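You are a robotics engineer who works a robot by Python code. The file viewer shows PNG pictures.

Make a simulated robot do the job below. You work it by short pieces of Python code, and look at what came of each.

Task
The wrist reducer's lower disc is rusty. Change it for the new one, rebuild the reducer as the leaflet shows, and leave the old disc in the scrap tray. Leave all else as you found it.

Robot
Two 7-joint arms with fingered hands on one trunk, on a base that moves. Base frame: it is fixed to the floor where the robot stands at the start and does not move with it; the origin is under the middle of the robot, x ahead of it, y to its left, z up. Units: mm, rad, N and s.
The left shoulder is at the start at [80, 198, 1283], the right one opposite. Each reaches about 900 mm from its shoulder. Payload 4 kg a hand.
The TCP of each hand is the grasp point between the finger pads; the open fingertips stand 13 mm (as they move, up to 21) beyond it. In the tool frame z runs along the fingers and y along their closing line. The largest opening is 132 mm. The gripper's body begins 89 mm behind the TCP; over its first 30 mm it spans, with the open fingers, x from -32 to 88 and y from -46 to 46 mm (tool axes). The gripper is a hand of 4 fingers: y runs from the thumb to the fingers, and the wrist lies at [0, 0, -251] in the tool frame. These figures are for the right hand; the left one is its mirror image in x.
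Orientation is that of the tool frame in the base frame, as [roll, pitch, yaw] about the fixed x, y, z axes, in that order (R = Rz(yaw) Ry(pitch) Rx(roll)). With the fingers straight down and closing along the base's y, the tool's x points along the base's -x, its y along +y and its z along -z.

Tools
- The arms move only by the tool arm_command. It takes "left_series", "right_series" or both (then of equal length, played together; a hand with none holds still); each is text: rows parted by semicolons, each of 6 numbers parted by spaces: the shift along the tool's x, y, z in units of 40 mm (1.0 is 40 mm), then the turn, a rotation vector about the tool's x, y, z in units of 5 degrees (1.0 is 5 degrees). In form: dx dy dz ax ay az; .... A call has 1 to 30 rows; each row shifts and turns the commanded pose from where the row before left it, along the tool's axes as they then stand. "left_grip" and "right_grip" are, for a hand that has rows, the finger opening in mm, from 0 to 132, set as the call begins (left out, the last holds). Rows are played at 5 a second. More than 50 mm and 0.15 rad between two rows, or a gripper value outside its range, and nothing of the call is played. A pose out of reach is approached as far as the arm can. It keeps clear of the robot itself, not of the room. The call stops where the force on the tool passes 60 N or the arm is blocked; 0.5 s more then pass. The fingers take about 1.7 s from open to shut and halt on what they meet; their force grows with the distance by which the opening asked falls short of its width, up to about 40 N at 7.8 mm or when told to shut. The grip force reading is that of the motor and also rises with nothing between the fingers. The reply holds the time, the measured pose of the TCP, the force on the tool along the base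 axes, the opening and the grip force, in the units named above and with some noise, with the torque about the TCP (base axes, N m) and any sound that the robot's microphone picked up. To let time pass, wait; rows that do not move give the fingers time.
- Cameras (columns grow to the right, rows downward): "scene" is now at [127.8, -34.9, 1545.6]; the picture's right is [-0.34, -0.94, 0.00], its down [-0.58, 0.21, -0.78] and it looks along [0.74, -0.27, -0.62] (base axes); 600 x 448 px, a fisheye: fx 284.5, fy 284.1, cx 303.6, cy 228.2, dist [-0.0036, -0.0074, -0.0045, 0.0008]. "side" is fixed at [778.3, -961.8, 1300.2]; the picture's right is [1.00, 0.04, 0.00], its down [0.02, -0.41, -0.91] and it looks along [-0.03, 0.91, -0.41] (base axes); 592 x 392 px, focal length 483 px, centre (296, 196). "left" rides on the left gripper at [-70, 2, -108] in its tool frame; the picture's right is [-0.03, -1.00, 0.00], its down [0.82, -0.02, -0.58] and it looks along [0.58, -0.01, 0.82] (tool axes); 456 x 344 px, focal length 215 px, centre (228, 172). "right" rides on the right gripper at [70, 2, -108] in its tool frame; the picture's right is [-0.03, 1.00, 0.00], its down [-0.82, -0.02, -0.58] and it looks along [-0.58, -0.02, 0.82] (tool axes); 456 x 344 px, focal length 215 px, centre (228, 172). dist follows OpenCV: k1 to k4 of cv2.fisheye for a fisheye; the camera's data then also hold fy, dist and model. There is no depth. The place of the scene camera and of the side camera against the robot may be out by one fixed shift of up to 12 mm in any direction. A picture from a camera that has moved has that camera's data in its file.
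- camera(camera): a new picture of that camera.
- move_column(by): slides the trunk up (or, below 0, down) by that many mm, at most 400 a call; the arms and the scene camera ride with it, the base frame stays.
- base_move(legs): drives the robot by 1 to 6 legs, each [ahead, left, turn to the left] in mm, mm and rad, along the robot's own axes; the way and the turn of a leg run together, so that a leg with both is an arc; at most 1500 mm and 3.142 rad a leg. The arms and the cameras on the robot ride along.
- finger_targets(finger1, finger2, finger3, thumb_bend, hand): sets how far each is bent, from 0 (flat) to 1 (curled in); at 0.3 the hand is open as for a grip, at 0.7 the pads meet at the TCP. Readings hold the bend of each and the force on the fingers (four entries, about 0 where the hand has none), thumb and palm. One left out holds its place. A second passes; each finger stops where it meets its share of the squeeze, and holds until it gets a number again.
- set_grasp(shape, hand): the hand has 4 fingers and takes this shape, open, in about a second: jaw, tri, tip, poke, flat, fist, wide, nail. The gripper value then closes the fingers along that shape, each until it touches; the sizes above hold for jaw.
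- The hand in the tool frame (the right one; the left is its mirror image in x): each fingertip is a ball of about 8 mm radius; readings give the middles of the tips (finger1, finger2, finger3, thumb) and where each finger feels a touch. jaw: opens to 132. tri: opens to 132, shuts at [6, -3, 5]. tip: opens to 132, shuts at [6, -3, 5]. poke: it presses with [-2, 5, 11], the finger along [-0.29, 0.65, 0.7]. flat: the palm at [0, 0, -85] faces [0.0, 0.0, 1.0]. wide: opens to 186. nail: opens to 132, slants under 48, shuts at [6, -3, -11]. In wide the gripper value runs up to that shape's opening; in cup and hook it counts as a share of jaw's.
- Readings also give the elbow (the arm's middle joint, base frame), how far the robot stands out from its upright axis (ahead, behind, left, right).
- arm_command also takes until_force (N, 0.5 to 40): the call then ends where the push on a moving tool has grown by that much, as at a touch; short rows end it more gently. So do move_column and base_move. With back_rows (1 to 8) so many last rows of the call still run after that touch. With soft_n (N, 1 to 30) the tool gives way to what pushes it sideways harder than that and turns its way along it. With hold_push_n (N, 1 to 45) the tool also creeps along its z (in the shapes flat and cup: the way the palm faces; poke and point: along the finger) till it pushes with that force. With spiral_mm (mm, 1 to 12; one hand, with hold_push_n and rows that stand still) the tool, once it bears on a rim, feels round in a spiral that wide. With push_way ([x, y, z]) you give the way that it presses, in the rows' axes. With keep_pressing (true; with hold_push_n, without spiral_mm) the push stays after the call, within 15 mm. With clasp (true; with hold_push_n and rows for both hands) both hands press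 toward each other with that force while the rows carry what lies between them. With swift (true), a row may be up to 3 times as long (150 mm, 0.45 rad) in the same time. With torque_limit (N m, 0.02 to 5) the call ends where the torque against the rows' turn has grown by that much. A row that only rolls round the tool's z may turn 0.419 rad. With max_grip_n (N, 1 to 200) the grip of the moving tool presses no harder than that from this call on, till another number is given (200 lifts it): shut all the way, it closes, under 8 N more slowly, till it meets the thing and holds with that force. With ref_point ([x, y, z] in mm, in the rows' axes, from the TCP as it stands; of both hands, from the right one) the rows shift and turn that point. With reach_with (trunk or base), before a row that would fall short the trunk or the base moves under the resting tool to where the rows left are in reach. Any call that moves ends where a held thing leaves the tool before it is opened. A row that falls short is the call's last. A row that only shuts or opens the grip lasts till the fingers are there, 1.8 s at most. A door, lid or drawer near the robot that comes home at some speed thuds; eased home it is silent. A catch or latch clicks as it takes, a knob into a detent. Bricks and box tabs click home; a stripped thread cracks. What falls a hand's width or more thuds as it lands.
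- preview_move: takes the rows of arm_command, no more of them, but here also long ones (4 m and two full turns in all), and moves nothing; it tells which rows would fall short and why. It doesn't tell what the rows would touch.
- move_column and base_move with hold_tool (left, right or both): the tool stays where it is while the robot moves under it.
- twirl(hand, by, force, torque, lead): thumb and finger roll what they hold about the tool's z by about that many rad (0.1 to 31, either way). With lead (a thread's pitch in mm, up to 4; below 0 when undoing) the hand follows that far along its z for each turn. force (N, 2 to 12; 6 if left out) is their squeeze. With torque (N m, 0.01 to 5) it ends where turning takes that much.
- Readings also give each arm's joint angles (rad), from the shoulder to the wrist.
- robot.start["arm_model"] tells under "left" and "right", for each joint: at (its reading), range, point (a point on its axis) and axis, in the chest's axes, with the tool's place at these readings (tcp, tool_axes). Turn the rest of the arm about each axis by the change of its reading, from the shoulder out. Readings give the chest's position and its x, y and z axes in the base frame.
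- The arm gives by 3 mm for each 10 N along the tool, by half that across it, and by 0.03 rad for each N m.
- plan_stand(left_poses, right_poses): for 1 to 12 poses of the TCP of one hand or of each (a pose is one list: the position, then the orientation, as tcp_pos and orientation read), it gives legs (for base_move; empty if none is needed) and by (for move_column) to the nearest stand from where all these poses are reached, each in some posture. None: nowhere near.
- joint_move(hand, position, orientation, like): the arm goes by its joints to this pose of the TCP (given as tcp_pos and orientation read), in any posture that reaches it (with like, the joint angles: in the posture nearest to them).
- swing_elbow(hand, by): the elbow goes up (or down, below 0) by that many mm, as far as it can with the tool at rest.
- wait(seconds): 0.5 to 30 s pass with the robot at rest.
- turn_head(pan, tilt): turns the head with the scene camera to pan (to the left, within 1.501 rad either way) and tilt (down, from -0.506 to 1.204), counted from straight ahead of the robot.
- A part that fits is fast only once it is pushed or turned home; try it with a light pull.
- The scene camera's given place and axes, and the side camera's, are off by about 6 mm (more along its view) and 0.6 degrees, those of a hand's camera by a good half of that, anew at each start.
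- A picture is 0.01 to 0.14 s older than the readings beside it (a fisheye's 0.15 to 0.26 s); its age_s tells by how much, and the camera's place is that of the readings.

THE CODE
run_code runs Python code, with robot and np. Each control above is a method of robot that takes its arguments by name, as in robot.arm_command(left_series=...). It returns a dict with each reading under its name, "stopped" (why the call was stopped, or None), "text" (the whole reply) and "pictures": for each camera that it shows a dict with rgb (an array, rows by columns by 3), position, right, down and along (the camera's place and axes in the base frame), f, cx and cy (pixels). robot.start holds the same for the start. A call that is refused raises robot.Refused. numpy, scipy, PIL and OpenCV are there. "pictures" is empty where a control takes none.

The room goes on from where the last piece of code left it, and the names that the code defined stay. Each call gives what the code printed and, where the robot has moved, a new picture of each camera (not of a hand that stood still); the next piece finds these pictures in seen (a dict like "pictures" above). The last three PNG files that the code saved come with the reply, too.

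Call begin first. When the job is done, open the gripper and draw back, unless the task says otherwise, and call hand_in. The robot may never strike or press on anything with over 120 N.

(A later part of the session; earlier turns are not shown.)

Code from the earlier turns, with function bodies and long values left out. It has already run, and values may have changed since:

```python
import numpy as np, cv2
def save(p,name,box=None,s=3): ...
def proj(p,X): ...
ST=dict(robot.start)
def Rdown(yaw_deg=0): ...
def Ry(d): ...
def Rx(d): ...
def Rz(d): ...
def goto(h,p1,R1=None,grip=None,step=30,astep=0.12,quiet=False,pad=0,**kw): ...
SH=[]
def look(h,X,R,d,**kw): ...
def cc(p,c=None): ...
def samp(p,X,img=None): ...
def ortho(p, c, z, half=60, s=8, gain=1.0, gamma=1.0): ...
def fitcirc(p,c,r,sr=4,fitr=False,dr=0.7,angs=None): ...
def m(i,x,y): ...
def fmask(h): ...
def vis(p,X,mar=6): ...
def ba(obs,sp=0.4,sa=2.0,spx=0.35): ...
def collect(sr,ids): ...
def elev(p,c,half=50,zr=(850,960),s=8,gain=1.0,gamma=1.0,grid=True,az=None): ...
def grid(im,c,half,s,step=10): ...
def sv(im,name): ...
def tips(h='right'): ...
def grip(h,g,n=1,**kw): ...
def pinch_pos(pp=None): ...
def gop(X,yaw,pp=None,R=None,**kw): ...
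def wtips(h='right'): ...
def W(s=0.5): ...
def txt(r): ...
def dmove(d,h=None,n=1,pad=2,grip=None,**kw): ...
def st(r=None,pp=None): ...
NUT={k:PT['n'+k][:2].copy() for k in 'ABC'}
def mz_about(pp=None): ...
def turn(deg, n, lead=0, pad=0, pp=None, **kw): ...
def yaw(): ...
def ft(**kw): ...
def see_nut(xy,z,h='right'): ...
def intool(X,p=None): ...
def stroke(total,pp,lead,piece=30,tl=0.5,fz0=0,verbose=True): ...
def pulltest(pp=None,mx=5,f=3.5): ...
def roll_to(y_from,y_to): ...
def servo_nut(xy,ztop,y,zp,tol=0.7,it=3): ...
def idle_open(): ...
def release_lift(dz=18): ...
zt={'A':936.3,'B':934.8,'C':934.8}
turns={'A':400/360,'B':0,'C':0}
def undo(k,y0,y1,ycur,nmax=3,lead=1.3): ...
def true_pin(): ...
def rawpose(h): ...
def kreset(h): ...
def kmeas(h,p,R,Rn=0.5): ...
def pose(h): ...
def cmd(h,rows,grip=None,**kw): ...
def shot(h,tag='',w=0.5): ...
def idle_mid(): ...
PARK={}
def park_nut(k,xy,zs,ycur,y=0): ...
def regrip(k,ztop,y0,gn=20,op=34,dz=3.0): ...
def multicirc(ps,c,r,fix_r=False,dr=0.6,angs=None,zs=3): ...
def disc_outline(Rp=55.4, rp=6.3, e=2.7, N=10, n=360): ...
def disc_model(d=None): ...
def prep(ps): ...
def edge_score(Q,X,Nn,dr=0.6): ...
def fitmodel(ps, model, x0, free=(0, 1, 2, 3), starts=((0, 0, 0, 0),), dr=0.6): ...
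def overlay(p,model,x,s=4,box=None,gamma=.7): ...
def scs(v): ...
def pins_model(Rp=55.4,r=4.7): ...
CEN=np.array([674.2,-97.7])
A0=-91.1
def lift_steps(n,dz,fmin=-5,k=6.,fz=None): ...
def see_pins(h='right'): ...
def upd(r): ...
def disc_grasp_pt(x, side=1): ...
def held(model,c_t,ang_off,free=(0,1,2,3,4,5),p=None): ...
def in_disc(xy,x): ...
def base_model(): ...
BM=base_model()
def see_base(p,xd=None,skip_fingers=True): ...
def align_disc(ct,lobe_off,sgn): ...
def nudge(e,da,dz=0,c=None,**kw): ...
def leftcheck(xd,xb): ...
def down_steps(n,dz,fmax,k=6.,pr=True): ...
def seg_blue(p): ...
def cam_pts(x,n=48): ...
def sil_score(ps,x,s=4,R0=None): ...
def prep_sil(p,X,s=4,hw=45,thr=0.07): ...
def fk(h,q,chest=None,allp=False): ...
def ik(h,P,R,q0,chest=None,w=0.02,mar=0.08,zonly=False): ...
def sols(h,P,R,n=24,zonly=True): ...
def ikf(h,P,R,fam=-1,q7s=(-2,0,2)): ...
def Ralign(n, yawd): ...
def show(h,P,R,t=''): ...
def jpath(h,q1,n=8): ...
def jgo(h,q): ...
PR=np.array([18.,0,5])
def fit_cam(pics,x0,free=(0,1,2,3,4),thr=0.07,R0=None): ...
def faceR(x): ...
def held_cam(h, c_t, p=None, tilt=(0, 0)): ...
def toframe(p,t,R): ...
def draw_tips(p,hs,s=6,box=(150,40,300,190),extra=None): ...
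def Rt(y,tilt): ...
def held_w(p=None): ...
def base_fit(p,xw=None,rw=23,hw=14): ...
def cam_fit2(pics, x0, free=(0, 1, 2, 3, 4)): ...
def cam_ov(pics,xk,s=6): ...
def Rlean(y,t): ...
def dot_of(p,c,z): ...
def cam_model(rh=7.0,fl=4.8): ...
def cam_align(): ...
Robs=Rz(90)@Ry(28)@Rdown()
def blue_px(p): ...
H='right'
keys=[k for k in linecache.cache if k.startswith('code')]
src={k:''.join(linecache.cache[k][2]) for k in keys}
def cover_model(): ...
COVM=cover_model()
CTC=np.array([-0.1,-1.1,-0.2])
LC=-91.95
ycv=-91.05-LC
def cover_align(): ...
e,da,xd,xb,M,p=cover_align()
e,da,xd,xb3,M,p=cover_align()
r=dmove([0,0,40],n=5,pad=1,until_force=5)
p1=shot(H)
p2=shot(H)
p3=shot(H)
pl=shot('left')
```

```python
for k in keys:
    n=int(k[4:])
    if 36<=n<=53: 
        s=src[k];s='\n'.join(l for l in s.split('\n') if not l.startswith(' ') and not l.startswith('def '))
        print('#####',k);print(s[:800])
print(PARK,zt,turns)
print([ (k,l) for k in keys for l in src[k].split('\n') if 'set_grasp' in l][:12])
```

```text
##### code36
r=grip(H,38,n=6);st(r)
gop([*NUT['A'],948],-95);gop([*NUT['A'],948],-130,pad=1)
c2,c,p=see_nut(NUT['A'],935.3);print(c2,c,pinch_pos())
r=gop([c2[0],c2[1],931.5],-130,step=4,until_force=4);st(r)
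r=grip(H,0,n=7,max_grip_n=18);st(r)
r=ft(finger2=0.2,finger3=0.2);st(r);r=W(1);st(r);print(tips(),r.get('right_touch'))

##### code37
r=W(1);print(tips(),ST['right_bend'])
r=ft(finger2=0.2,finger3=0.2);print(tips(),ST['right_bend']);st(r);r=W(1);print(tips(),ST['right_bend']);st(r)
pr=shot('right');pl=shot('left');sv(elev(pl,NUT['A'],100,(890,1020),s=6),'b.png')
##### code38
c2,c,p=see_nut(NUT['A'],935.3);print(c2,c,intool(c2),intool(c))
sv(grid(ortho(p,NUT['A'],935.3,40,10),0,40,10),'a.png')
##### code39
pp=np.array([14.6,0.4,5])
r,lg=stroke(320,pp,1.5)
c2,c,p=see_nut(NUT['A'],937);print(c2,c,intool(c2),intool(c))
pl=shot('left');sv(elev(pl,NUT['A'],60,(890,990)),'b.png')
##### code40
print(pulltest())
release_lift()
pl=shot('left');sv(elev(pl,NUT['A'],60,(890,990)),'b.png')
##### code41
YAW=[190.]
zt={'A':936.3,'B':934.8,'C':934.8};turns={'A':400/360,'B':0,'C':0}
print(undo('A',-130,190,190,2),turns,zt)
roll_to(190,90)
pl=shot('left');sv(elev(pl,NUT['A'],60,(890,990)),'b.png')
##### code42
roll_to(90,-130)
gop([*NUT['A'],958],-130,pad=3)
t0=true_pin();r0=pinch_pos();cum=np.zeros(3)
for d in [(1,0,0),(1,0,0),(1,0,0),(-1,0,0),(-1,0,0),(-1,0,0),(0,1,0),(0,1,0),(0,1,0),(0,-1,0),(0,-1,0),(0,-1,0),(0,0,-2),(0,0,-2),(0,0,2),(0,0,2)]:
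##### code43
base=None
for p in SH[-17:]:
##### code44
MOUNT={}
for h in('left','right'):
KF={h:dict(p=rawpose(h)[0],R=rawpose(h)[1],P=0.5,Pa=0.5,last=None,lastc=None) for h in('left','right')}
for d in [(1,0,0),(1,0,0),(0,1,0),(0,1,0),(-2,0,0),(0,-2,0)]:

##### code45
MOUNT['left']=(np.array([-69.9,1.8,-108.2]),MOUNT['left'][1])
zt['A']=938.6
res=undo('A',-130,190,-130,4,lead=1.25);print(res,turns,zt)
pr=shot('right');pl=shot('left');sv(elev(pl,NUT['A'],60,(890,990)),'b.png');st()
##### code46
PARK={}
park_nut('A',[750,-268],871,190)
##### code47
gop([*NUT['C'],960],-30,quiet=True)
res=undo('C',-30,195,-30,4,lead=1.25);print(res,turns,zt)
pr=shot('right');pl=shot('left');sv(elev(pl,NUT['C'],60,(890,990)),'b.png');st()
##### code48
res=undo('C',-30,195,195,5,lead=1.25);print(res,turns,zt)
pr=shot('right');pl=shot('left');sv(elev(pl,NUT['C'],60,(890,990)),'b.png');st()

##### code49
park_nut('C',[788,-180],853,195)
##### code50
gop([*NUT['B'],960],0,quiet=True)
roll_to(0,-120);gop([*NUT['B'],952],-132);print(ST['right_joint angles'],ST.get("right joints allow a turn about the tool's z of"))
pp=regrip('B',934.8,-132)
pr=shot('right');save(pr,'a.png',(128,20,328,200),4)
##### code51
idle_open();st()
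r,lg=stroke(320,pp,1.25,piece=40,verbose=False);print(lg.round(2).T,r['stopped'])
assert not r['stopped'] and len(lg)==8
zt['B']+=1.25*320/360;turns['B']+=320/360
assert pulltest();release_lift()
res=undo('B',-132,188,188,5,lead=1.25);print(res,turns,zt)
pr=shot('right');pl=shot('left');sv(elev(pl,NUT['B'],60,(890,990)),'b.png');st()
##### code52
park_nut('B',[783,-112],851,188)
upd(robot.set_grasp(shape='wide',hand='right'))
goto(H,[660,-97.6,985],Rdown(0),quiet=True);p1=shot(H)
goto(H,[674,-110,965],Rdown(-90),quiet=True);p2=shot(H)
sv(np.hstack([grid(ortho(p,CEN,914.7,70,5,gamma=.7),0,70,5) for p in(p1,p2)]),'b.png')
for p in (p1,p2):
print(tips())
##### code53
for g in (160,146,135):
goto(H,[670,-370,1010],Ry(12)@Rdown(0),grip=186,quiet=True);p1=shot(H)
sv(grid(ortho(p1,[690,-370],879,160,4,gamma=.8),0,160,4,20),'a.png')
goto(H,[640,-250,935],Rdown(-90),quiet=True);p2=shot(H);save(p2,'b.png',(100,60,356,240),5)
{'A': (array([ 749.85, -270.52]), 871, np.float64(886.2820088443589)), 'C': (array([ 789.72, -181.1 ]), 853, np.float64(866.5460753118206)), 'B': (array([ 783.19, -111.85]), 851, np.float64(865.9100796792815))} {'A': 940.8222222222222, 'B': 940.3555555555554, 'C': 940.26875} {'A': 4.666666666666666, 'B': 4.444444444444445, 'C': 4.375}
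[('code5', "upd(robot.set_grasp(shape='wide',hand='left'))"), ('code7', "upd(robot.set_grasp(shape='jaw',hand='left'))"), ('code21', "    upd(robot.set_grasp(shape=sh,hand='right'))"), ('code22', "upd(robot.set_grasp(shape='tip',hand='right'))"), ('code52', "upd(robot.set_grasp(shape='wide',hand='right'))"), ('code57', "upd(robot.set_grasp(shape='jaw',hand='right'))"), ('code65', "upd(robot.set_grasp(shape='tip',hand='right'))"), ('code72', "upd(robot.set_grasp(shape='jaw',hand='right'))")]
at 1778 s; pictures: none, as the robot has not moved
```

```python
for k in keys:
    n=int(k[4:])
    if 22<=n<=35: 
        s=src[k];s='\n'.join(l for l in s.split('\n') if not l.startswith(' ') and not l.startswith('def '))
        print('#####',k);print(s[:650])
goto(H,[700,-150,975],Rdown(0),quiet=True)
upd(robot.set_grasp(shape='tip',hand='right'));PP=PR.copy()
gop([770,-150,930],0,grip=40,quiet=True,pad=4);print(tips())
p=shot(H);save(p,'a.png',s=2)
```

```text
##### code22
H='right'
PP=np.array([18,0,5.])
upd(robot.set_grasp(shape='tip',hand='right'))
grip(H,26,max_grip_n=10)
goto('left',[674,30,950],Rz(90)@Ry(28)@Rdown())
gop([674.2,-97.6,965],-31);W();gop([674.2,-97.6,955],-31)
pr=shot('right');pl=shot('left');print(pinch_pos(),wtips())
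save(pr,'a.png',(128,60,328,220),5)
sv(elev(pl,CEN,60,(890,990)),'b.png')
##### code23
r=gop([674.2,-97.6,940],-31,step=1.5,until_force=2);print(r['text']);print(pinch_pos())
pr=shot('right');pl=shot('left');print(pinch_pos(),wtips())
save(pr,'a.png',(128,60,328,220),5)
sv(elev(pl,CEN,60,(890,990)),'b.png')
##### code24
r=dmove([0.7,0.7,-0.7],pad=4);st(r)
r=dmove([0,0,-0.7],pad=4);st(r)
print(r.keys())
##### code25
r=dmove([0,0,0.7],pad=1);st(r)
r=grip(H,20,n=3);st(r)
r=dmove([0,0,-0.7],pad=3);st(r)
r=grip(H,8,n=5,max_grip_n=12);st(r);print(tips(),r.get('right_touch'))
r=dmove([0,0,3],n=4,pad=3,until_force=6);st(r)
pr=shot('right');pl=shot('left')
save(pr,'a.png',(128,60,328,220),5)
sv(elev(pl,CEN,60,(890,990)),'b.png')
##### code26
for i in range(4):
pr=shot('right');pl=shot('left')
save(pr,'a.png',(128,60,328,220),5)
sv(elev(pl,CEN,60,(890,990)),'b.png')
##### code27
r=dmove([0,0,3],pad=1);r=grip(H,21,n=3)
off=Rz(-31)@np.array([-0.8,0,0])
X=np.r_[CEN,0]+off
gop(X+[0,0,950],-31,pad=2);gop(X+[0,0,944],-31,pad=2,step=2);st()
r=grip(H,17.5,n=4);st(r)
r=gop(X+[0,0,938],-31,step=0.8,until_force=2.5);st(r)
r=grip(H,0,n=8,max_grip_n=30);st(r);print(tips(),r.get('right_touch'))
pr=shot('right');pl=shot('left')
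save(pr,'a.png',(128,60,328,220),5)
sv(elev(pl,CEN,60,(890,990)),'b.png')
##### code28
for i in range(6):
pr=shot('right');pl=shot('left')
save(pr,'a.png',(128,60,328,220),5)
sv(elev(pl,CEN,60,(890,990)),'b.png')
##### code29
import datetime;print(datetime.datetime.utcnow())
r=dmove([0,0,14],n=5,pad=0);st(r)
r=dmove([0,0,25],n=2,pad=1);st(r)
pl=shot('left');sv(elev(pl,CEN,60,(890,1000),gamma=.7),'b.png')
gop([810,-275,975],-31)
gop([810,-275,905],-31,pad=1)
pr=shot('right');save(pr,'a.png',(78,20,378,260),4)

##### code30
r=gop([810,-275,893],-31,step=1.0,until_force=2);st(r)
r=W();st(r)
CAPZ=pinch_pos()[2]
r=grip(H,26,n=5);st(r)
pr=shot('right');save(pr,'a.png',(128,60,328,220),5)
r=dmove([0,0,40],n=4,pad=0);st(r)
pr=shot('right');print(fitcirc(pr,[810,-275,900.3],8,fitr=True))
##### code31
CAP=np.array([811.2,-275.8])
NUT={k:PT['n'+k][:2].copy() for k in 'ABC'}
gop([780,-240,975],-31,grip=40)
gop([*NUT['A'],965],-90)
gop([*NUT['A'],945],-90,pad=1)
pr=shot('right');pl=shot('left')
for k in 'ABC': print(k,fitcirc(pr,PT['n'+k],4.15,sr=2)[0]-PT['n'+k],fitcirc(pl,PT['n'+k],4.15,sr=2)[0]-PT['n'+k])
st()
save(pr,'a.png',(128,0,328,200),5)
sv(elev(pl,NUT['A'],60,(890,990)),'b.png')
##### code32
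r=gop([*NUT['A'],930],-90,step=4,until_force=4);st(r)
r=grip(H,0,n=8,max_grip_n=25);st(r);print(tips(),r.get('right_touch'))
for i in range(5):
pr=shot('right');pl=shot('left')
save(pr,'a.png',(128,20,328,200),5)
sv(elev(pl,NUT['A'],60,(890,990)),'b.png')
##### code33
r=dmove([0,0,-3.2],n=2,pad=2);st(r)
for i in range(6):
pr=shot('right');pl=shot('left')
save(pr,'a.png',(128,20,328,200),5)
sv(elev(pl,NUT['A'],60,(890,990)),'b.png')
##### code34
goto('left',[674,55,950],Rz(90)@Ry(28)@Rdown())
r=grip(H,38,n=4);st(r)
gop([*NUT['A'],948],-42);gop([*NUT['A'],948],-125)
r=ft(finger2=0.3,finger3=0.3,finger1=0.59,thumb_bend=0.59);print(tips(),ST['right_bend']);st(r)
print(r['text'][-700:])
pr=shot('right');pl=shot('left')
##### code35
r=ft(finger2=0.2,finger3=0.2);W(1);print(tips())
c2,c,p=see_nut(NUT['A'],935);print(c2,c,pinch_pos())
r=gop([c2[0],c2[1],931.3],-125,step=4,until_force=4);st(r)
r=ft(finger1=0.72,thumb_bend=0.72);st(r);r=W();st(r);print(tips(),r.get('right_touch'))
for i in range(10):
pr=shot('right');pl=shot('left')
save(pr,'a.png',(128,20,328,200),5)
sv(elev(pl,NUT['A'],60,(890,990)),'b.png')
[[ 18.   22.9   3.7]
 [-17.8  21.6   3.8]
 [-17.9 -23.    4.8]
 [ 17.7 -27.7   4.3]]
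at 1783 s; pictures: scene, right, side, a.png
```

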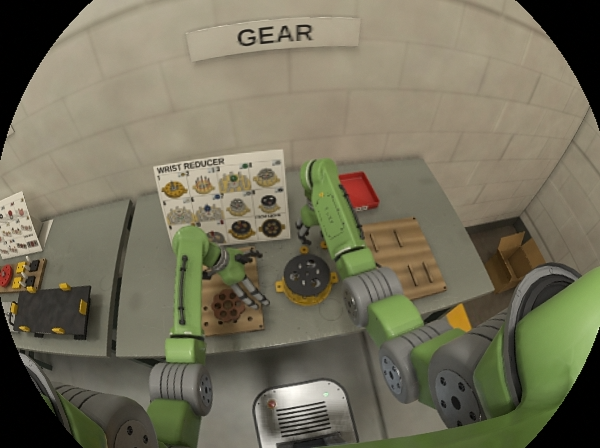

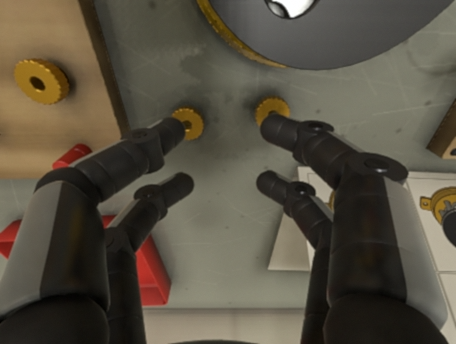

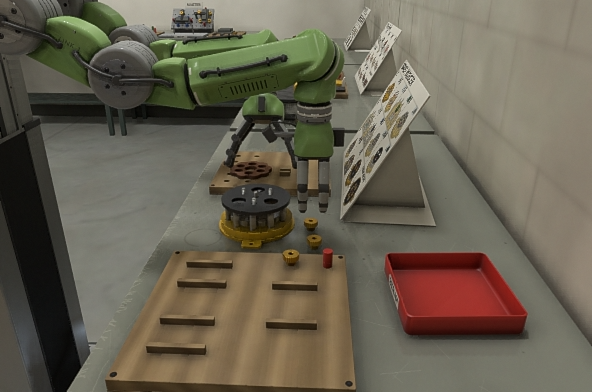

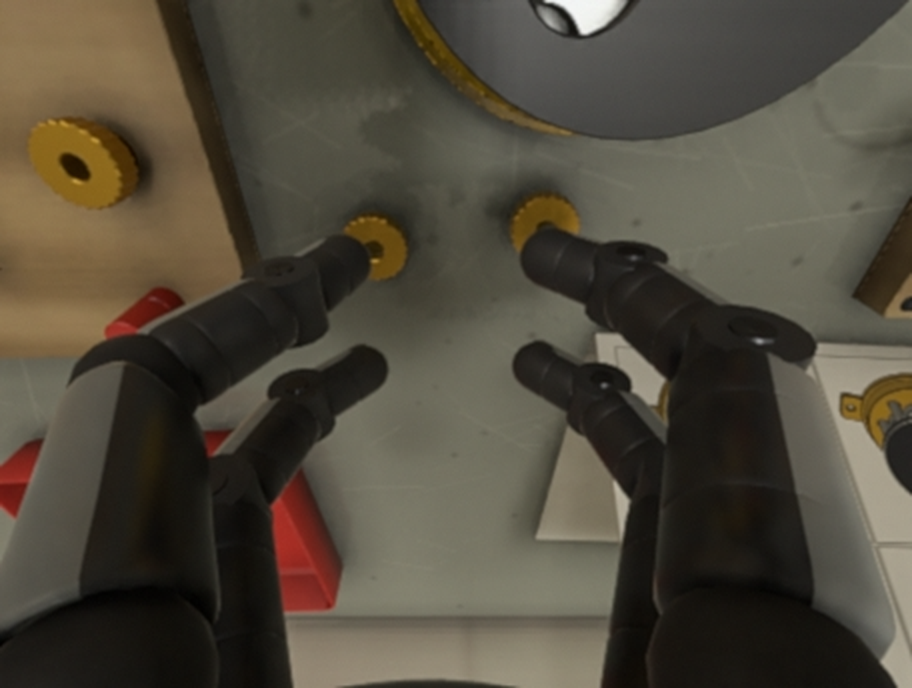

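```python
def pick_nut(k,ztop):
    xy=PARK[k][0]
    gop([*xy,ztop+45],0,grip=36,quiet=True,pad=3);gop([*xy,ztop+16],0,quiet=True,pad=2)
    c,e=servo_nut(xy,ztop,0,ztop-3.8,it=3)
    r=grip(H,0,n=8,max_grip_n=20);st(r);print('e',e,r.get('right_touch'))
    c2,c,p=see_nut(xy,ztop);nt=intool((c+c2)/2)
    r=dmove([0,0,4],n=2,pad=2);st(r)
    r=dmove([0,0,958-pinch_pos()[2]],n=6,pad=1)
    p=shot(H);X=p['tcp']+p['R']@nt;c,_,_=fitcirc(p,X,13.2,sr=2);c2,_,_=fitcirc(p,c,4.15,sr=1);nt2=intool((c+c2)/2,p);print('nut in tool',nt,nt2)
    return nt2
FMT=np.zeros((344,456),np.uint8)
cv2.fillPoly(FMT,[np.array([(205,112),(175,112),(120,128),(60,168),(30,190),(0,290),(0,344),(150,344),(115,215),(170,175),(205,150)]),np.array([(245,110),(290,110),(340,120),(410,155),(456,300),(456,344),(300,344),(330,190),(290,160),(245,148)])],1);cv2.circle(FMT,(225,126),32,1,-1)
def cover_fit(p,have=''):
    P3=np.c_[COVM[0],np.zeros(len(COVM[0]))];N_=COVM[1]
    keep=np.ones(len(P3),bool)
    for k in range(3):
        a=k*2*np.pi/3;keep&=np.linalg.norm(P3[:,:2]-31*np.array([np.cos(a),np.sin(a)]),axis=1)>6
    keep&=np.linalg.norm(P3[:,:2],axis=1)>6
    P3=np.vstack([P3[keep],BM[0][240:]-[0,0,21.8]+[0,0,12.6]]);N_=np.vstack([N_[keep],BM[1][240:]])
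    X=np.r_[CEN,ZC]+P3@Rz(A0).T;uv=proj(cc(p),X)
    ok=(uv[:,0]>2)&(uv[:,0]<453)&(uv[:,1]>2)&(uv[:,1]<341)
    ok&=FMT[np.clip(uv[:,1].astype(int),0,343),np.clip(uv[:,0].astype(int),0,455)]==0
    M=(P3[ok],N_[ok]);x,s=fitmodel([p],M,[*CEN,ZC,A0],free=(0,1),starts=((0,0,0,0),(1.2,0,0,0),(-1.2,0,0,0),(0,1.2,0,0),(0,-1.2,0,0)))
    return x,s,M
ZC=915.4;KA={'A':0,'C':120,'B':240}
def stud_xy(x,k): a=np.radians(A0+KA[k]);return x[:2]+31*np.array([np.cos(a),np.sin(a)])
def nut_align(k,nt):
    p=shot(H);X=p['tcp']+p['R']@nt;c,_,_=fitcirc(p,X,13.2,sr=1.5);c2,_,_=fitcirc(p,c,4.15,sr=1);c=(c+c2)/2
    x,s,M=cover_fit(p);e=stud_xy(x,k)-c[:2];print('nut',c,'cover',x[:2],s,len(M[0]),'err',e);return e,c,p,x,M
NT=pick_nut('C',870.4)
gop([*NUT['C'],962],0,quiet=True,step=20);roll_to(0,100);gop([*NUT['C'],960],100,pp=NT,quiet=True);roll_to(100,200)
gop([*NUT['C'],956],212,pp=NT,quiet=True,pad=1);print(ST['right_joint angles'])
idle_open();st()
e,c,p,x,M=nut_align('C',NT)
sv(overlay(p,M,x,4,(78,0,378,260),gamma=.6),'a.png')
```

```text
pin [ 789.01 -182.74  866.7 ] F [-0.06, 0.06, 0.26] M [0.01, -0.04, 0.01] w 15.8 ff [18.0, 0.1, 0.1, 0.0, 18.0, 0.0]  
e [-0.27  0.83] [[19.5, 14.1, 4.8], None, None, [17.9, -13.0, 4.7]]
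pin [ 788.94 -182.55  870.48] F [-0.33, -0.25, -0.5] M [-0.03, 0.04, 0.02] w 15.8 ff [18.1, 0.1, 0.0, 0.1, 18.0, 0.0]  
nut in tool [17.17  0.48  1.3 ] [17.26  0.58  1.3 ]
[-0.257, -0.304, 1.309, 0.742, 2.388, 2.168, -2.632]
pin [702.07 -80.92 952.54] F [0.4, -0.7, 0.3] M [0.01, 0.01, -0.04] w 22.0 ff [17.9, 0.1, 0.0, 0.0, 17.9, 0.0]  
nut [702.21 -81.24 956.39] cover [675.42 -97.53] 1.78 158 err [ 0.35 -1.31]
at 1804 s; pictures: scene, right, side, a.png
```

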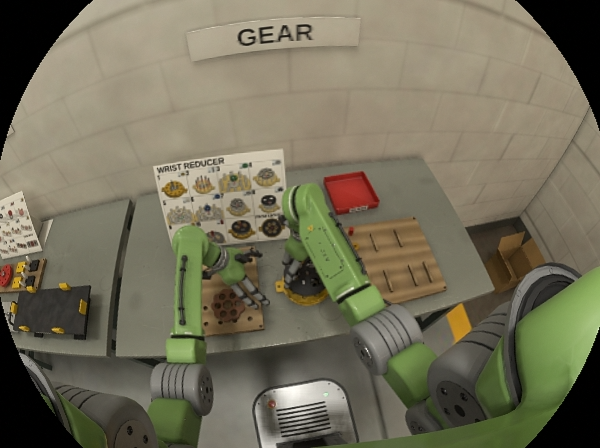

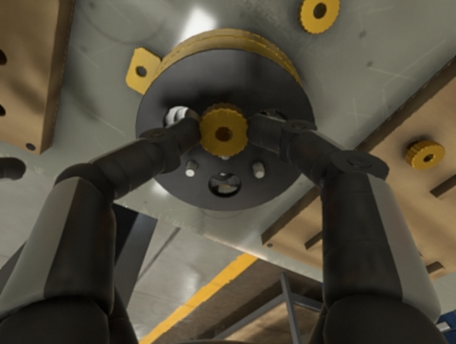

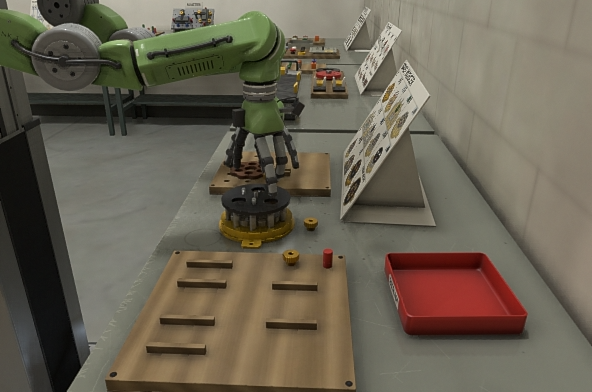

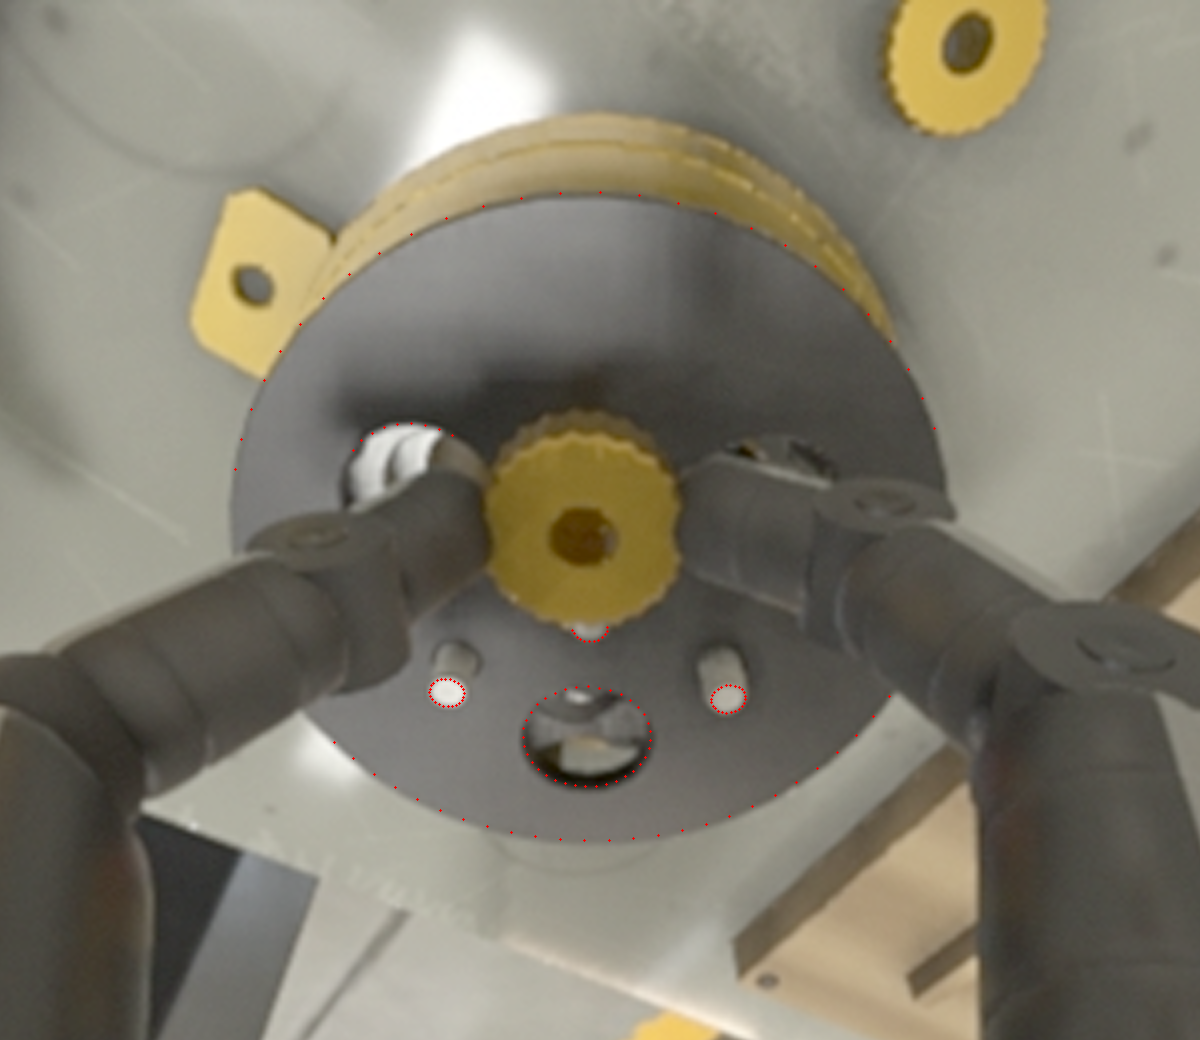

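```python
goto('left',[674,60,948],Robs,quiet=True)
r=dmove([e[0],e[1],-(c[2]-950)],n=3,until_force=2.5)
e,c,p,x,M=nut_align('C',NT)
if np.abs(e).max()>0.4:
    r=dmove([e[0]*.9,e[1]*.9,0]);e,c,p,x,M=nut_align('C',NT)
pl=shot('left');im1=elev(pl,NUT['C'],40,(900,975),s=8,gamma=.7)
r=down_steps(14,0.9,1.5,k=5.)
e,c,p,x,M=nut_align('C',NT)
pl=shot('left');sv(np.hstack([im1,elev(pl,NUT['C'],40,(900,975),s=8,gamma=.7)]),'b.png');save(p,'a.png',(128,30,328,210),4)
```

```text
nut [703.03 -82.9  949.26] cover [675.58 -97.47] 1.77 168 err [-0.31  0.41]
nut [702.97 -82.48 948.99] cover [675.78 -97.42] 1.77 167 err [-0.05  0.05]
pin [702.66 -81.88 944.5 ] F [0.18, -0.32, -0.23] M [-0.01, 0.01, 0.0] w 22.0 ff [17.8, 0.0, 0.0, 0.0, 17.8, 0.0]  
pin [702.65 -81.62 943.56] F [0.06, -0.18, -0.33] M [-0.04, 0.01, 0.0] w 22.0 ff [17.8, 0.0, 0.0, 0.0, 17.9, 0.0]  
pin [702.45 -81.42 942.63] F [0.3, 0.34, -0.45] M [-0.01, 0.01, -0.03] w 22.0 ff [17.7, 0.0, 0.0, 0.0, 17.7, 0.0]  
pin [702.49 -81.47 941.62] F [0.16, -0.1, -0.84] M [0.0, -0.03, 0.0] w 22.0 ff [17.8, 0.0, 0.1, 0.0, 17.8, 0.0]  
pin [702.49 -81.47 940.72] F [0.16, -0.14, -0.94] M [-0.01, 0.02, 0.01] w 22.0 ff [17.7, 0.0, 0.0, 0.1, 17.8, 0.0]  
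pin [702.42 -81.51 939.95] F [-0.4, 0.46, -0.8] M [-0.02, 0.05, 0.03] w 22.0 ff [17.9, 0.0, 0.1, 0.0, 17.9, 0.1]  
pin [702.45 -81.54 939.13] F [0.19, -0.04, -0.92] M [-0.02, -0.01, 0.04] w 22.0 ff [17.8, 0.0, 0.0, 0.0, 17.7, 0.1]  
pin [702.15 -81.69 938.33] F [-0.04, -0.1, -0.59] M [0.02, 0.0, -0.03] w 22.0 ff [17.8, 0.0, 0.0, 0.0, 17.7, 0.0]  
pin [701.9  -81.69 937.51] F [-0.16, -0.51, -0.18] M [-0.02, 0.01, -0.01] w 22.0 ff [17.9, 0.0, 0.0, 0.0, 17.8, 0.0]  
pin [701.89 -81.65 936.31] F [-0.61, -0.19, -0.51] M [-0.01, -0.01, 0.01] w 22.0 ff [18.3, 0.0, 0.0, 0.0, 17.7, 0.0]  
pin [701.9  -81.66 935.53] F [-0.14, -0.71, -0.65] M [-0.03, 0.03, -0.01] w 22.0 ff [18.3, 0.1, 0.0, 0.0, 17.6, 0.0]  
pin [701.24 -80.84 934.25] F [-2.23, -1.76, -0.37] M [-0.01, 0.03, 0.0] w 22.0 ff [18.0, 0.0, 0.0, 0.0, 18.2, 0.1]  
pin [700.79 -81.2  933.35] F [-1.68, -1.27, 1.04] M [-0.01, -0.03, 0.0] w 22.0 ff [18.5, 0.0, 0.0, 0.1, 18.0, 0.0]  
pin [700.45 -81.45 932.45] F [-1.36, -1.51, 1.9] M [0.02, 0.0, -0.01] w 22.0 ff [18.5, 0.1, 0.0, 0.0, 17.9, 0.0]  
nut [701.48 -82.29 938.04] cover [675.54 -96.83] 1.76 167 err [1.2  0.44]
at 1820 s; pictures: scene, right, left, side, b.png, a.png
```

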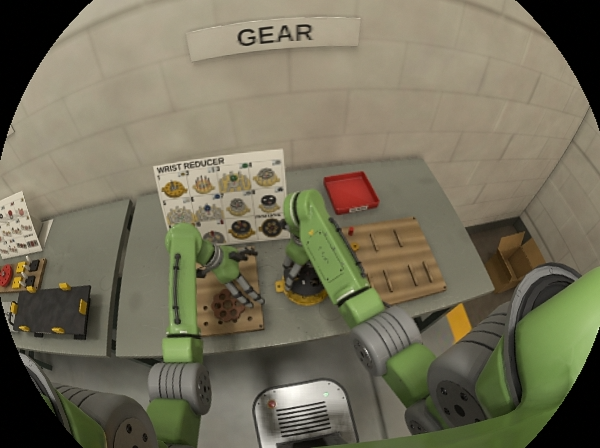

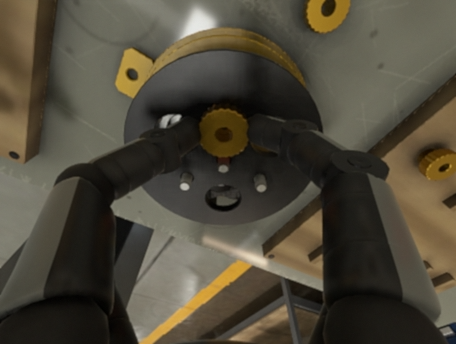

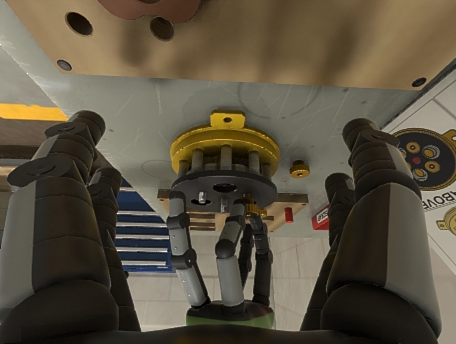

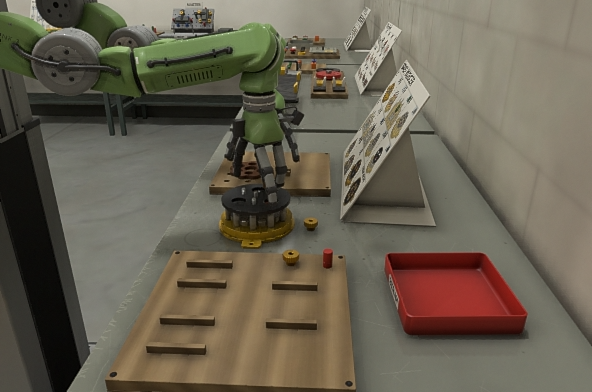

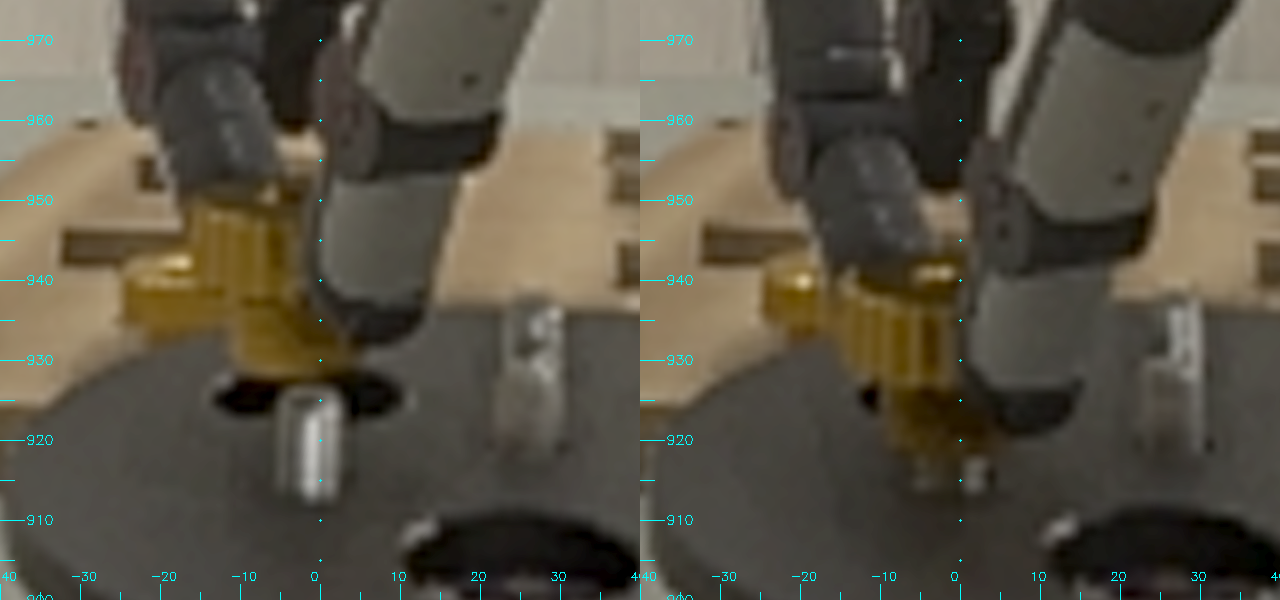

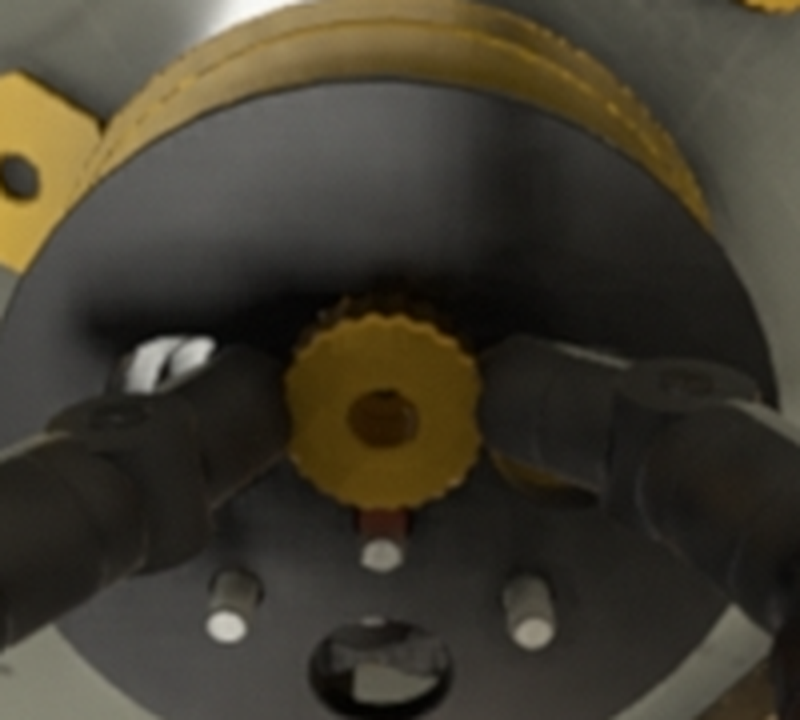

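```python
pp=np.r_[NT[:2],5]
r=dmove([-0.3,-0.3,0.2]);st(r)
z0=pinch_pos()[2]
r,lg=stroke(-340,pp,1.25,piece=30,tl=0.25,fz0=1.0)
print(ST['right_joint angles'],pinch_pos()[2]-z0)
print(pulltest())
pl=shot('left');sv(elev(pl,NUT['C'],40,(900,975),s=8,gamma=.7),'b.png')
```

```text
pin [700.77 -81.15 933.85] F [-0.71, 0.18, 3.04] M [0.01, -0.03, -0.01] w 22.0 ff [18.6, 0.0, 0.0, 0.0, 19.1, 0.0]  
yaw -178 Mz 0.05 pin [700.9  -83.16 933.72] F [-1.12, -0.17, 1.7] M [-0.04, -0.05, 0.04] w 22.0 ff [19.0, 0.0, 0.1, 0.0, 19.0, 0.1]  
yaw 152 Mz 0.03 pin [701.22 -83.15 933.92] F [1.02, 0.97, 2.02] M [-0.01, -0.03, 0.06] w 22.0 ff [18.2, 0.0, 0.0, 0.1, 19.9, 0.1]  
yaw 122 Mz 0.05 pin [701.42 -82.87 934.04] F [-0.52, 2.38, 1.74] M [0.0, -0.07, 0.07] w 22.0 ff [18.6, 0.0, 0.1, 0.0, 20.1, 0.0]  
yaw 92 Mz 0.01 pin [701.05 -82.69 934.14] F [1.96, 1.68, 1.81] M [0.01, -0.03, 0.02] w 22.0 ff [18.9, 0.0, 0.0, 0.0, 19.7, 0.1]  
yaw 62 Mz 0.02 pin [701.13 -82.52 933.87] F [1.23, 0.54, 1.93] M [-0.03, -0.01, 0.02] w 22.0 ff [19.3, 0.0, 0.0, 0.0, 19.4, 0.0]  
yaw 32 Mz 0.06 pin [701.12 -82.1  934.06] F [0.31, 0.51, 1.09] M [-0.05, 0.02, 0.08] w 22.0 ff [18.7, 0.0, 0.1, 0.1, 19.6, 0.0]  
yaw 2 Mz 0.05 pin [702.52 -81.93 934.44] F [1.46, 2.29, -1.55] M [0.04, -0.02, -0.02] w 22.0 ff [20.1, 0.1, 0.0, 0.0, 17.8, 0.0]  
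yaw -28 Mz 0.04 pin [702.65 -82.72 933.68] F [0.85, 1.47, 1.73] M [0.02, 0.03, 0.01] w 22.0 ff [20.0, 0.0, 0.1, 0.0, 18.6, 0.1]  
yaw -58 Mz 0.02 pin [701.93 -82.54 933.41] F [1.87, -1.18, 3.48] M [0.04, 0.05, 0.04] w 22.0 ff [19.0, 0.0, 0.0, 0.0, 20.3, 0.0]  
yaw -88 Mz 0.03 pin [702.41 -82.41 933.47] F [1.03, -0.31, 2.04] M [0.06, 0.01, 0.01] w 22.0 ff [19.8, 0.0, 0.0, 0.0, 18.9, 0.0]  
yaw -118 Mz 0.01 pin [702.2  -83.35 933.79] F [1.56, -0.53, 0.93] M [0.04, -0.02, -0.01] w 22.0 ff [20.2, 0.0, 0.0, 0.0, 18.2, 0.0]  
yaw -128 Mz 0.02 pin [701.72 -83.18 932.76] F [0.32, -0.75, 2.43] M [0.03, 0.0, 0.02] w 22.0 ff [19.6, 0.0, 0.0, 0.0, 19.1, 0.0]  
[-0.241, 0.096, 0.374, 1.482, 2.124, 2.548, 3.026] -1.0845006918509625
held at 3.75 [0.19, 1.48, -6.14]
True
at 1841 s; pictures: scene, right, side, b.png
```

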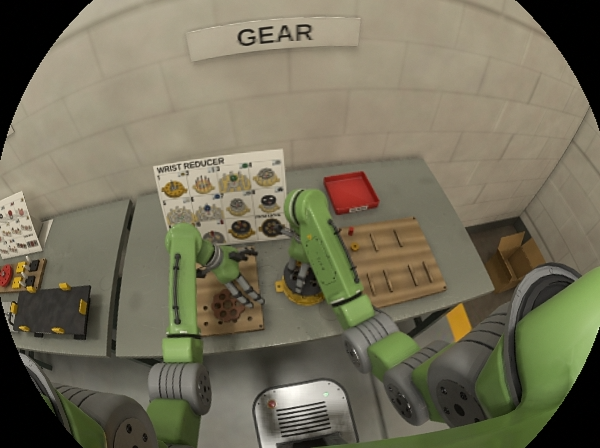

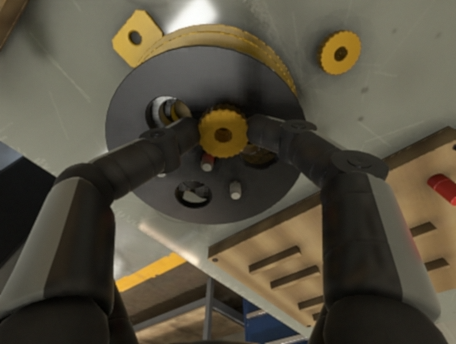

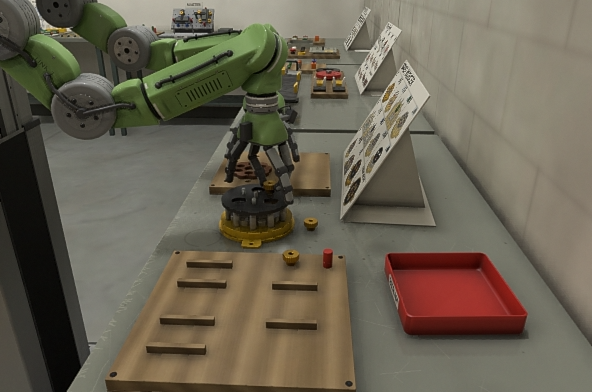

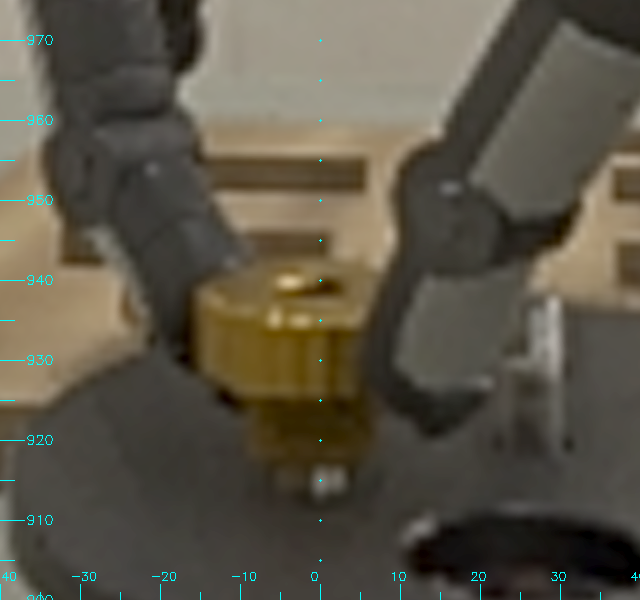

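```python
def regrip2(k,ztop,y0,gn=20,op=34):
    gop([*NUT[k],ztop+16],y0,grip=op,quiet=True,pad=3)
    for i in range(4):
        if abs(ST[H+'_width']-op)<3 and np.abs(np.abs(tips()[:,1])-op/2-7).max()<4: break
        grip(H,op,n=4)
    c,e=servo_nut(NUT[k],ztop,y0,max(ztop-3.8,932.2),it=3)
    r=grip(H,0,n=8,max_grip_n=gn)
    c2,c,p=see_nut(NUT[k],ztop);pp=intool((c+c2)/2);pp[2]=5
    print('regrip e',e,'pp',pp,'z',pinch_pos()[2].round(1),'ff',ST[H+'_finger forces'],'F',r.get(H+'_mean force'))
    return pp
def stroke2(total,pp,lead=1.25,piece=30,tl=0.18,fz0=0.5,mmax=0.16):
    done=0;log=[];corr=np.zeros(3);why=''
    while abs(done)<abs(total)-1e-6:
        d=np.sign(total)*min(piece,abs(total-done));n=max(2,int(np.ceil(abs(d)/8)))
        R=pose(H)[1];rows=[];ya=yaw()
        for i in range(n):
            Ri=R@Rz(-d*i/n)
            rows.append(np.r_[Ri.T@(corr+[0,0,lead*d/360])/n/40,0,0,-d/n/5])
        r=cmd(H,rows+[np.zeros(6)]*2,ref_point=list(map(float,pp)),torque_limit=tl);done+=(yaw()-ya+180)%360-180 if r['stopped'] else d
        F=np.array(r.get(H+'_mean force',ST[H+'_ft_force']))
        corr=np.clip((F-[0,0,fz0])/np.array([8,8,5.]),-1,1)
        m=mz_about(pp)[2];log.append((yaw(),pinch_pos(pp)[2],F[2],m))
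        if r['stopped']: why='stop '+r['stopped'];break
        if np.abs(F).max()>12: why='force';break
        if m>mmax: why='torque';break
    return done,why,np.array(log)
def doup(k,y0,y1,ycur,nmax):
    for j in range(nmax):
        release_lift()
        roll_to(ycur,y0)
        pp=regrip2(k,zt[k],y0)
        idle_open()
        done,why,lg=stroke2(y1-y0,pp)
        ycur=y0+done;zt[k]=max(935.3,zt[k]+1.25*done/360);turns[k]+=done/360
        print(k,'turned',round(done),'Mz',lg[:,3].round(2),'Fz',lg[:,2].round(1),'zt',round(zt[k],1),why)
        if why: return why,ycur,pp
    return '',ycur,pp
zt['C']=938.2;turns={'A':0,'B':0,'C':-340/360}
why,ycur,pp=doup('C',120,-120,-128,3);print(why,ycur,turns)
pl=shot('left');sv(elev(pl,NUT['C'],40,(900,975),s=8,gamma=.7),'b.png')
```

```text
regrip e [ 0.46 -0.1 ] pp [17.71 -0.22  5.  ] z 934.8 ff [18.1, 0.0, 0.0, 0.0, 17.4, 0.1] F [-0.12, -0.02, 0.06]
C turned -240 Mz [-0.01  0.08  0.01  0.02 -0.01  0.02 -0.    0.04] Fz [ 0.1  0.   0.1  0.2  0.   0.2 -0.   0.9] zt 937.4 
regrip e [-0.34  0.24] pp [16.8   0.32  5.  ] z 933.1 ff [17.6, 0.1, 0.0, 0.0, 18.6, 0.0] F [0.13, -0.45, 0.29]
C turned -240 Mz [0.01 0.04 0.05 0.02 0.05 0.   0.04 0.03] Fz [ 0.2 -0.1  0.4 -0.  -0.   0.2 -0.2  1.2] zt 936.5 
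regrip e [0.24 0.87] pp [16.83 -0.29  5.  ] z 932.8 ff [17.8, 0.0, 0.0, 0.0, 18.1, 0.0] F [0.08, 0.08, -0.18]
C turned -240 Mz [0.03 0.05 0.02 0.03 0.04 0.03 0.   0.03] Fz [-0.2  0.   0.   1.1  1.7  0.3 -0.1  0.3] zt 935.7 
 -120 {'A': 0, 'B': 0, 'C': np.float64(-2.944444444444444)}
at 1926 s; pictures: scene, right, side, b.png
```

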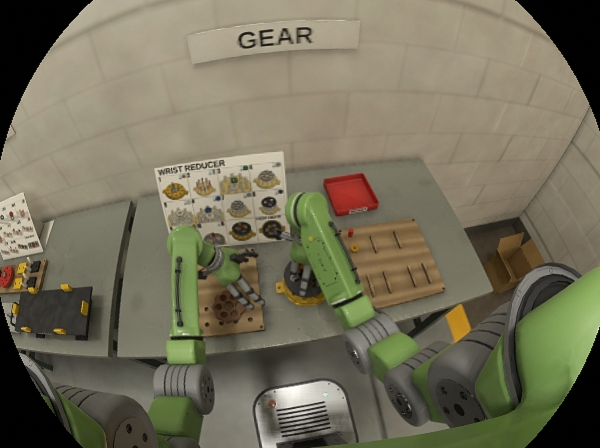

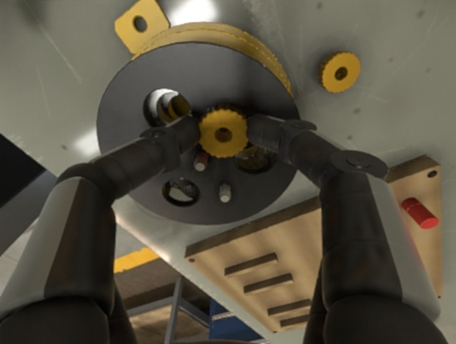

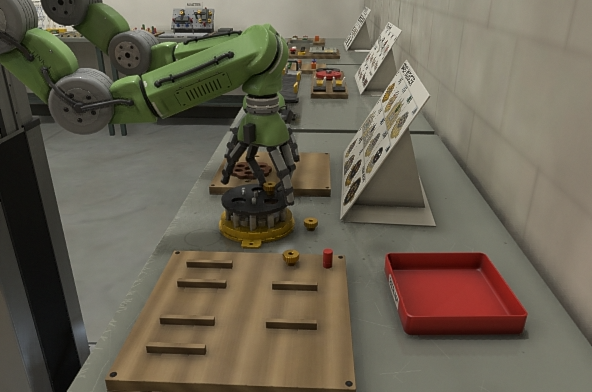

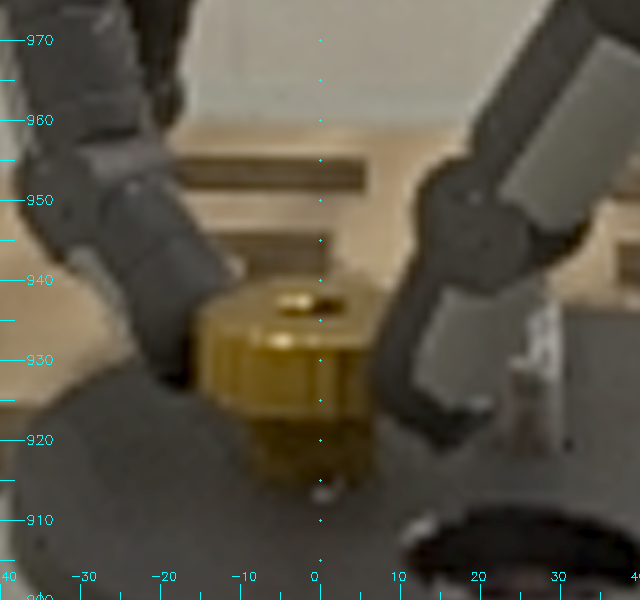

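```python
why,ycur,pp=doup('C',120,-120,ycur,3);print(why,ycur,turns)
r=W();st(r);print(mz_about(pp))
pl=shot('left');sv(elev(pl,NUT['C'],40,(900,975),s=8,gamma=.7),'b.png')
```

```text
regrip e [ 0.32 -0.39] pp [18.22  0.34  5.  ] z 931.2 ff [16.7, 0.1, 0.1, 0.0, 18.3, 0.0] F [0.64, 0.58, 0.05]
C turned -240 Mz [0.03 0.04 0.   0.02 0.   0.02 0.03 0.03] Fz [ 0.2 -0.1  0.3 -0.1  0.1  1.5  0.2 -0.4] zt 935.3 
regrip e [ 0.06 -0.23] pp [16.88 -0.27  5.  ] z 930.6 ff [18.3, 0.2, 0.0, 0.1, 16.3, 0.0] F [-0.2, -0.5, 0.33]
C turned -210 Mz [0.02 0.05 0.03 0.07 0.07 0.06 0.18] Fz [-4.  -2.2  0.5 -0.2  0.1  0.1 -0.6] zt 935.3 torque
torque -90 {'A': 0, 'B': 0, 'C': np.float64(-4.194444444444444)}
pin [701.8  -81.17 929.99] F [-0.3, 0.4, 0.53] M [-0.05, -0.01, 0.16] w 22.2 ff [18.0, 0.0, 0.1, 0.0, 18.1, 0.1]  
[-0.06 -0.01  0.15]
at 1983 s; pictures: scene, right, side, b.png
```

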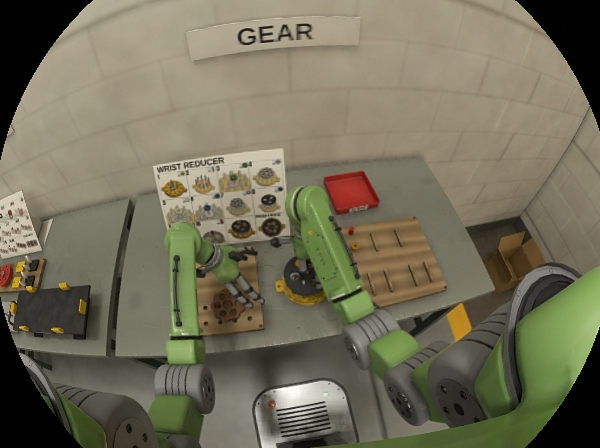

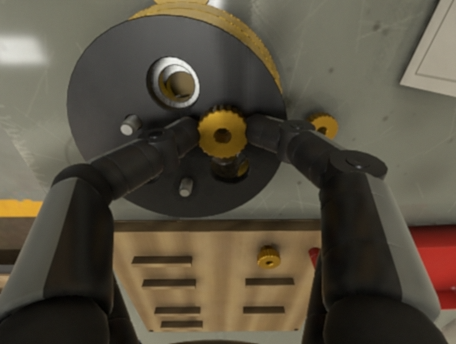

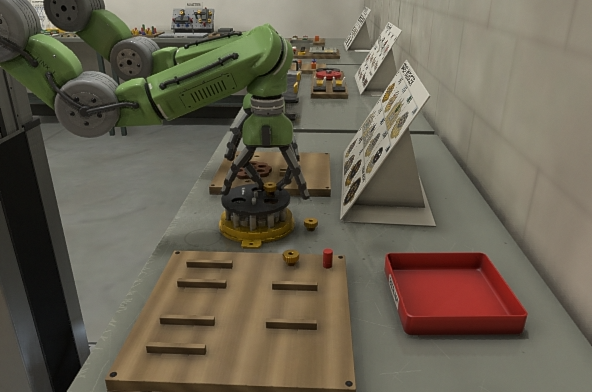

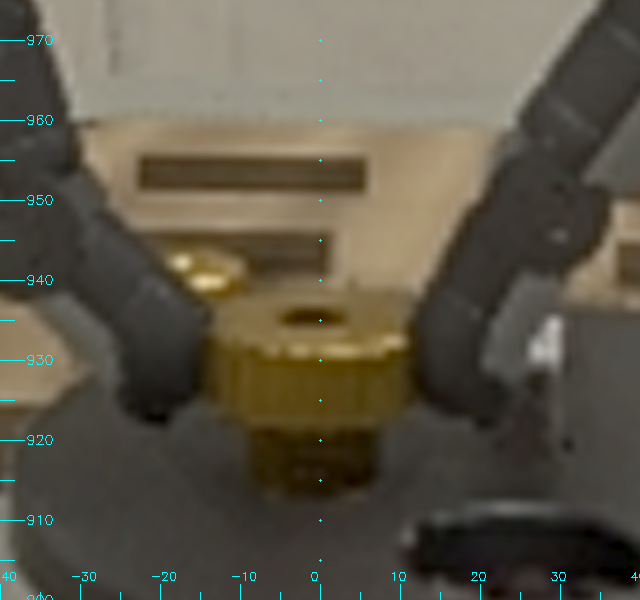

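```python
def snug(pp,target=0.27,nmax=8,step=3):
    out=[]
    for i in range(nmax):
        r=cmd(H,[np.array([0,0,0,0,0,step/5])]+[np.zeros(6)]*2,ref_point=list(map(float,pp)),torque_limit=0.3)
        ms=[mz_about(pp)[2]];W();ms.append(mz_about(pp)[2]);m=np.mean(ms);out.append((round(yaw()),round(m,2)))
        if m>target or r['stopped']:break
    print(out,r['stopped']);st(r);return m
pa=shot(H);m=snug(pp);pb=shot(H)
sv(np.hstack([ortho(q,NUT['C'],935.3,half=22,s=12,gamma=.7) for q in (pa,pb)]),'a.png')
```

```text
[(-93, np.float64(0.17)), (-96, np.float64(0.18)), (-99, np.float64(0.21)), (-102, np.float64(0.17)), (-105, np.float64(0.21)), (-108, np.float64(0.22)), (-111, np.float64(0.11)), (-114, np.float64(0.12))] None
pin [702.17 -81.73 929.62] F [3.65, 3.07, -0.34] M [-0.02, -0.04, 0.07] w 21.7 ff [18.9, 0.0, 0.0, 0.0, 15.0, 0.0]
at 1995 s; pictures: scene, right, side, a.png
```

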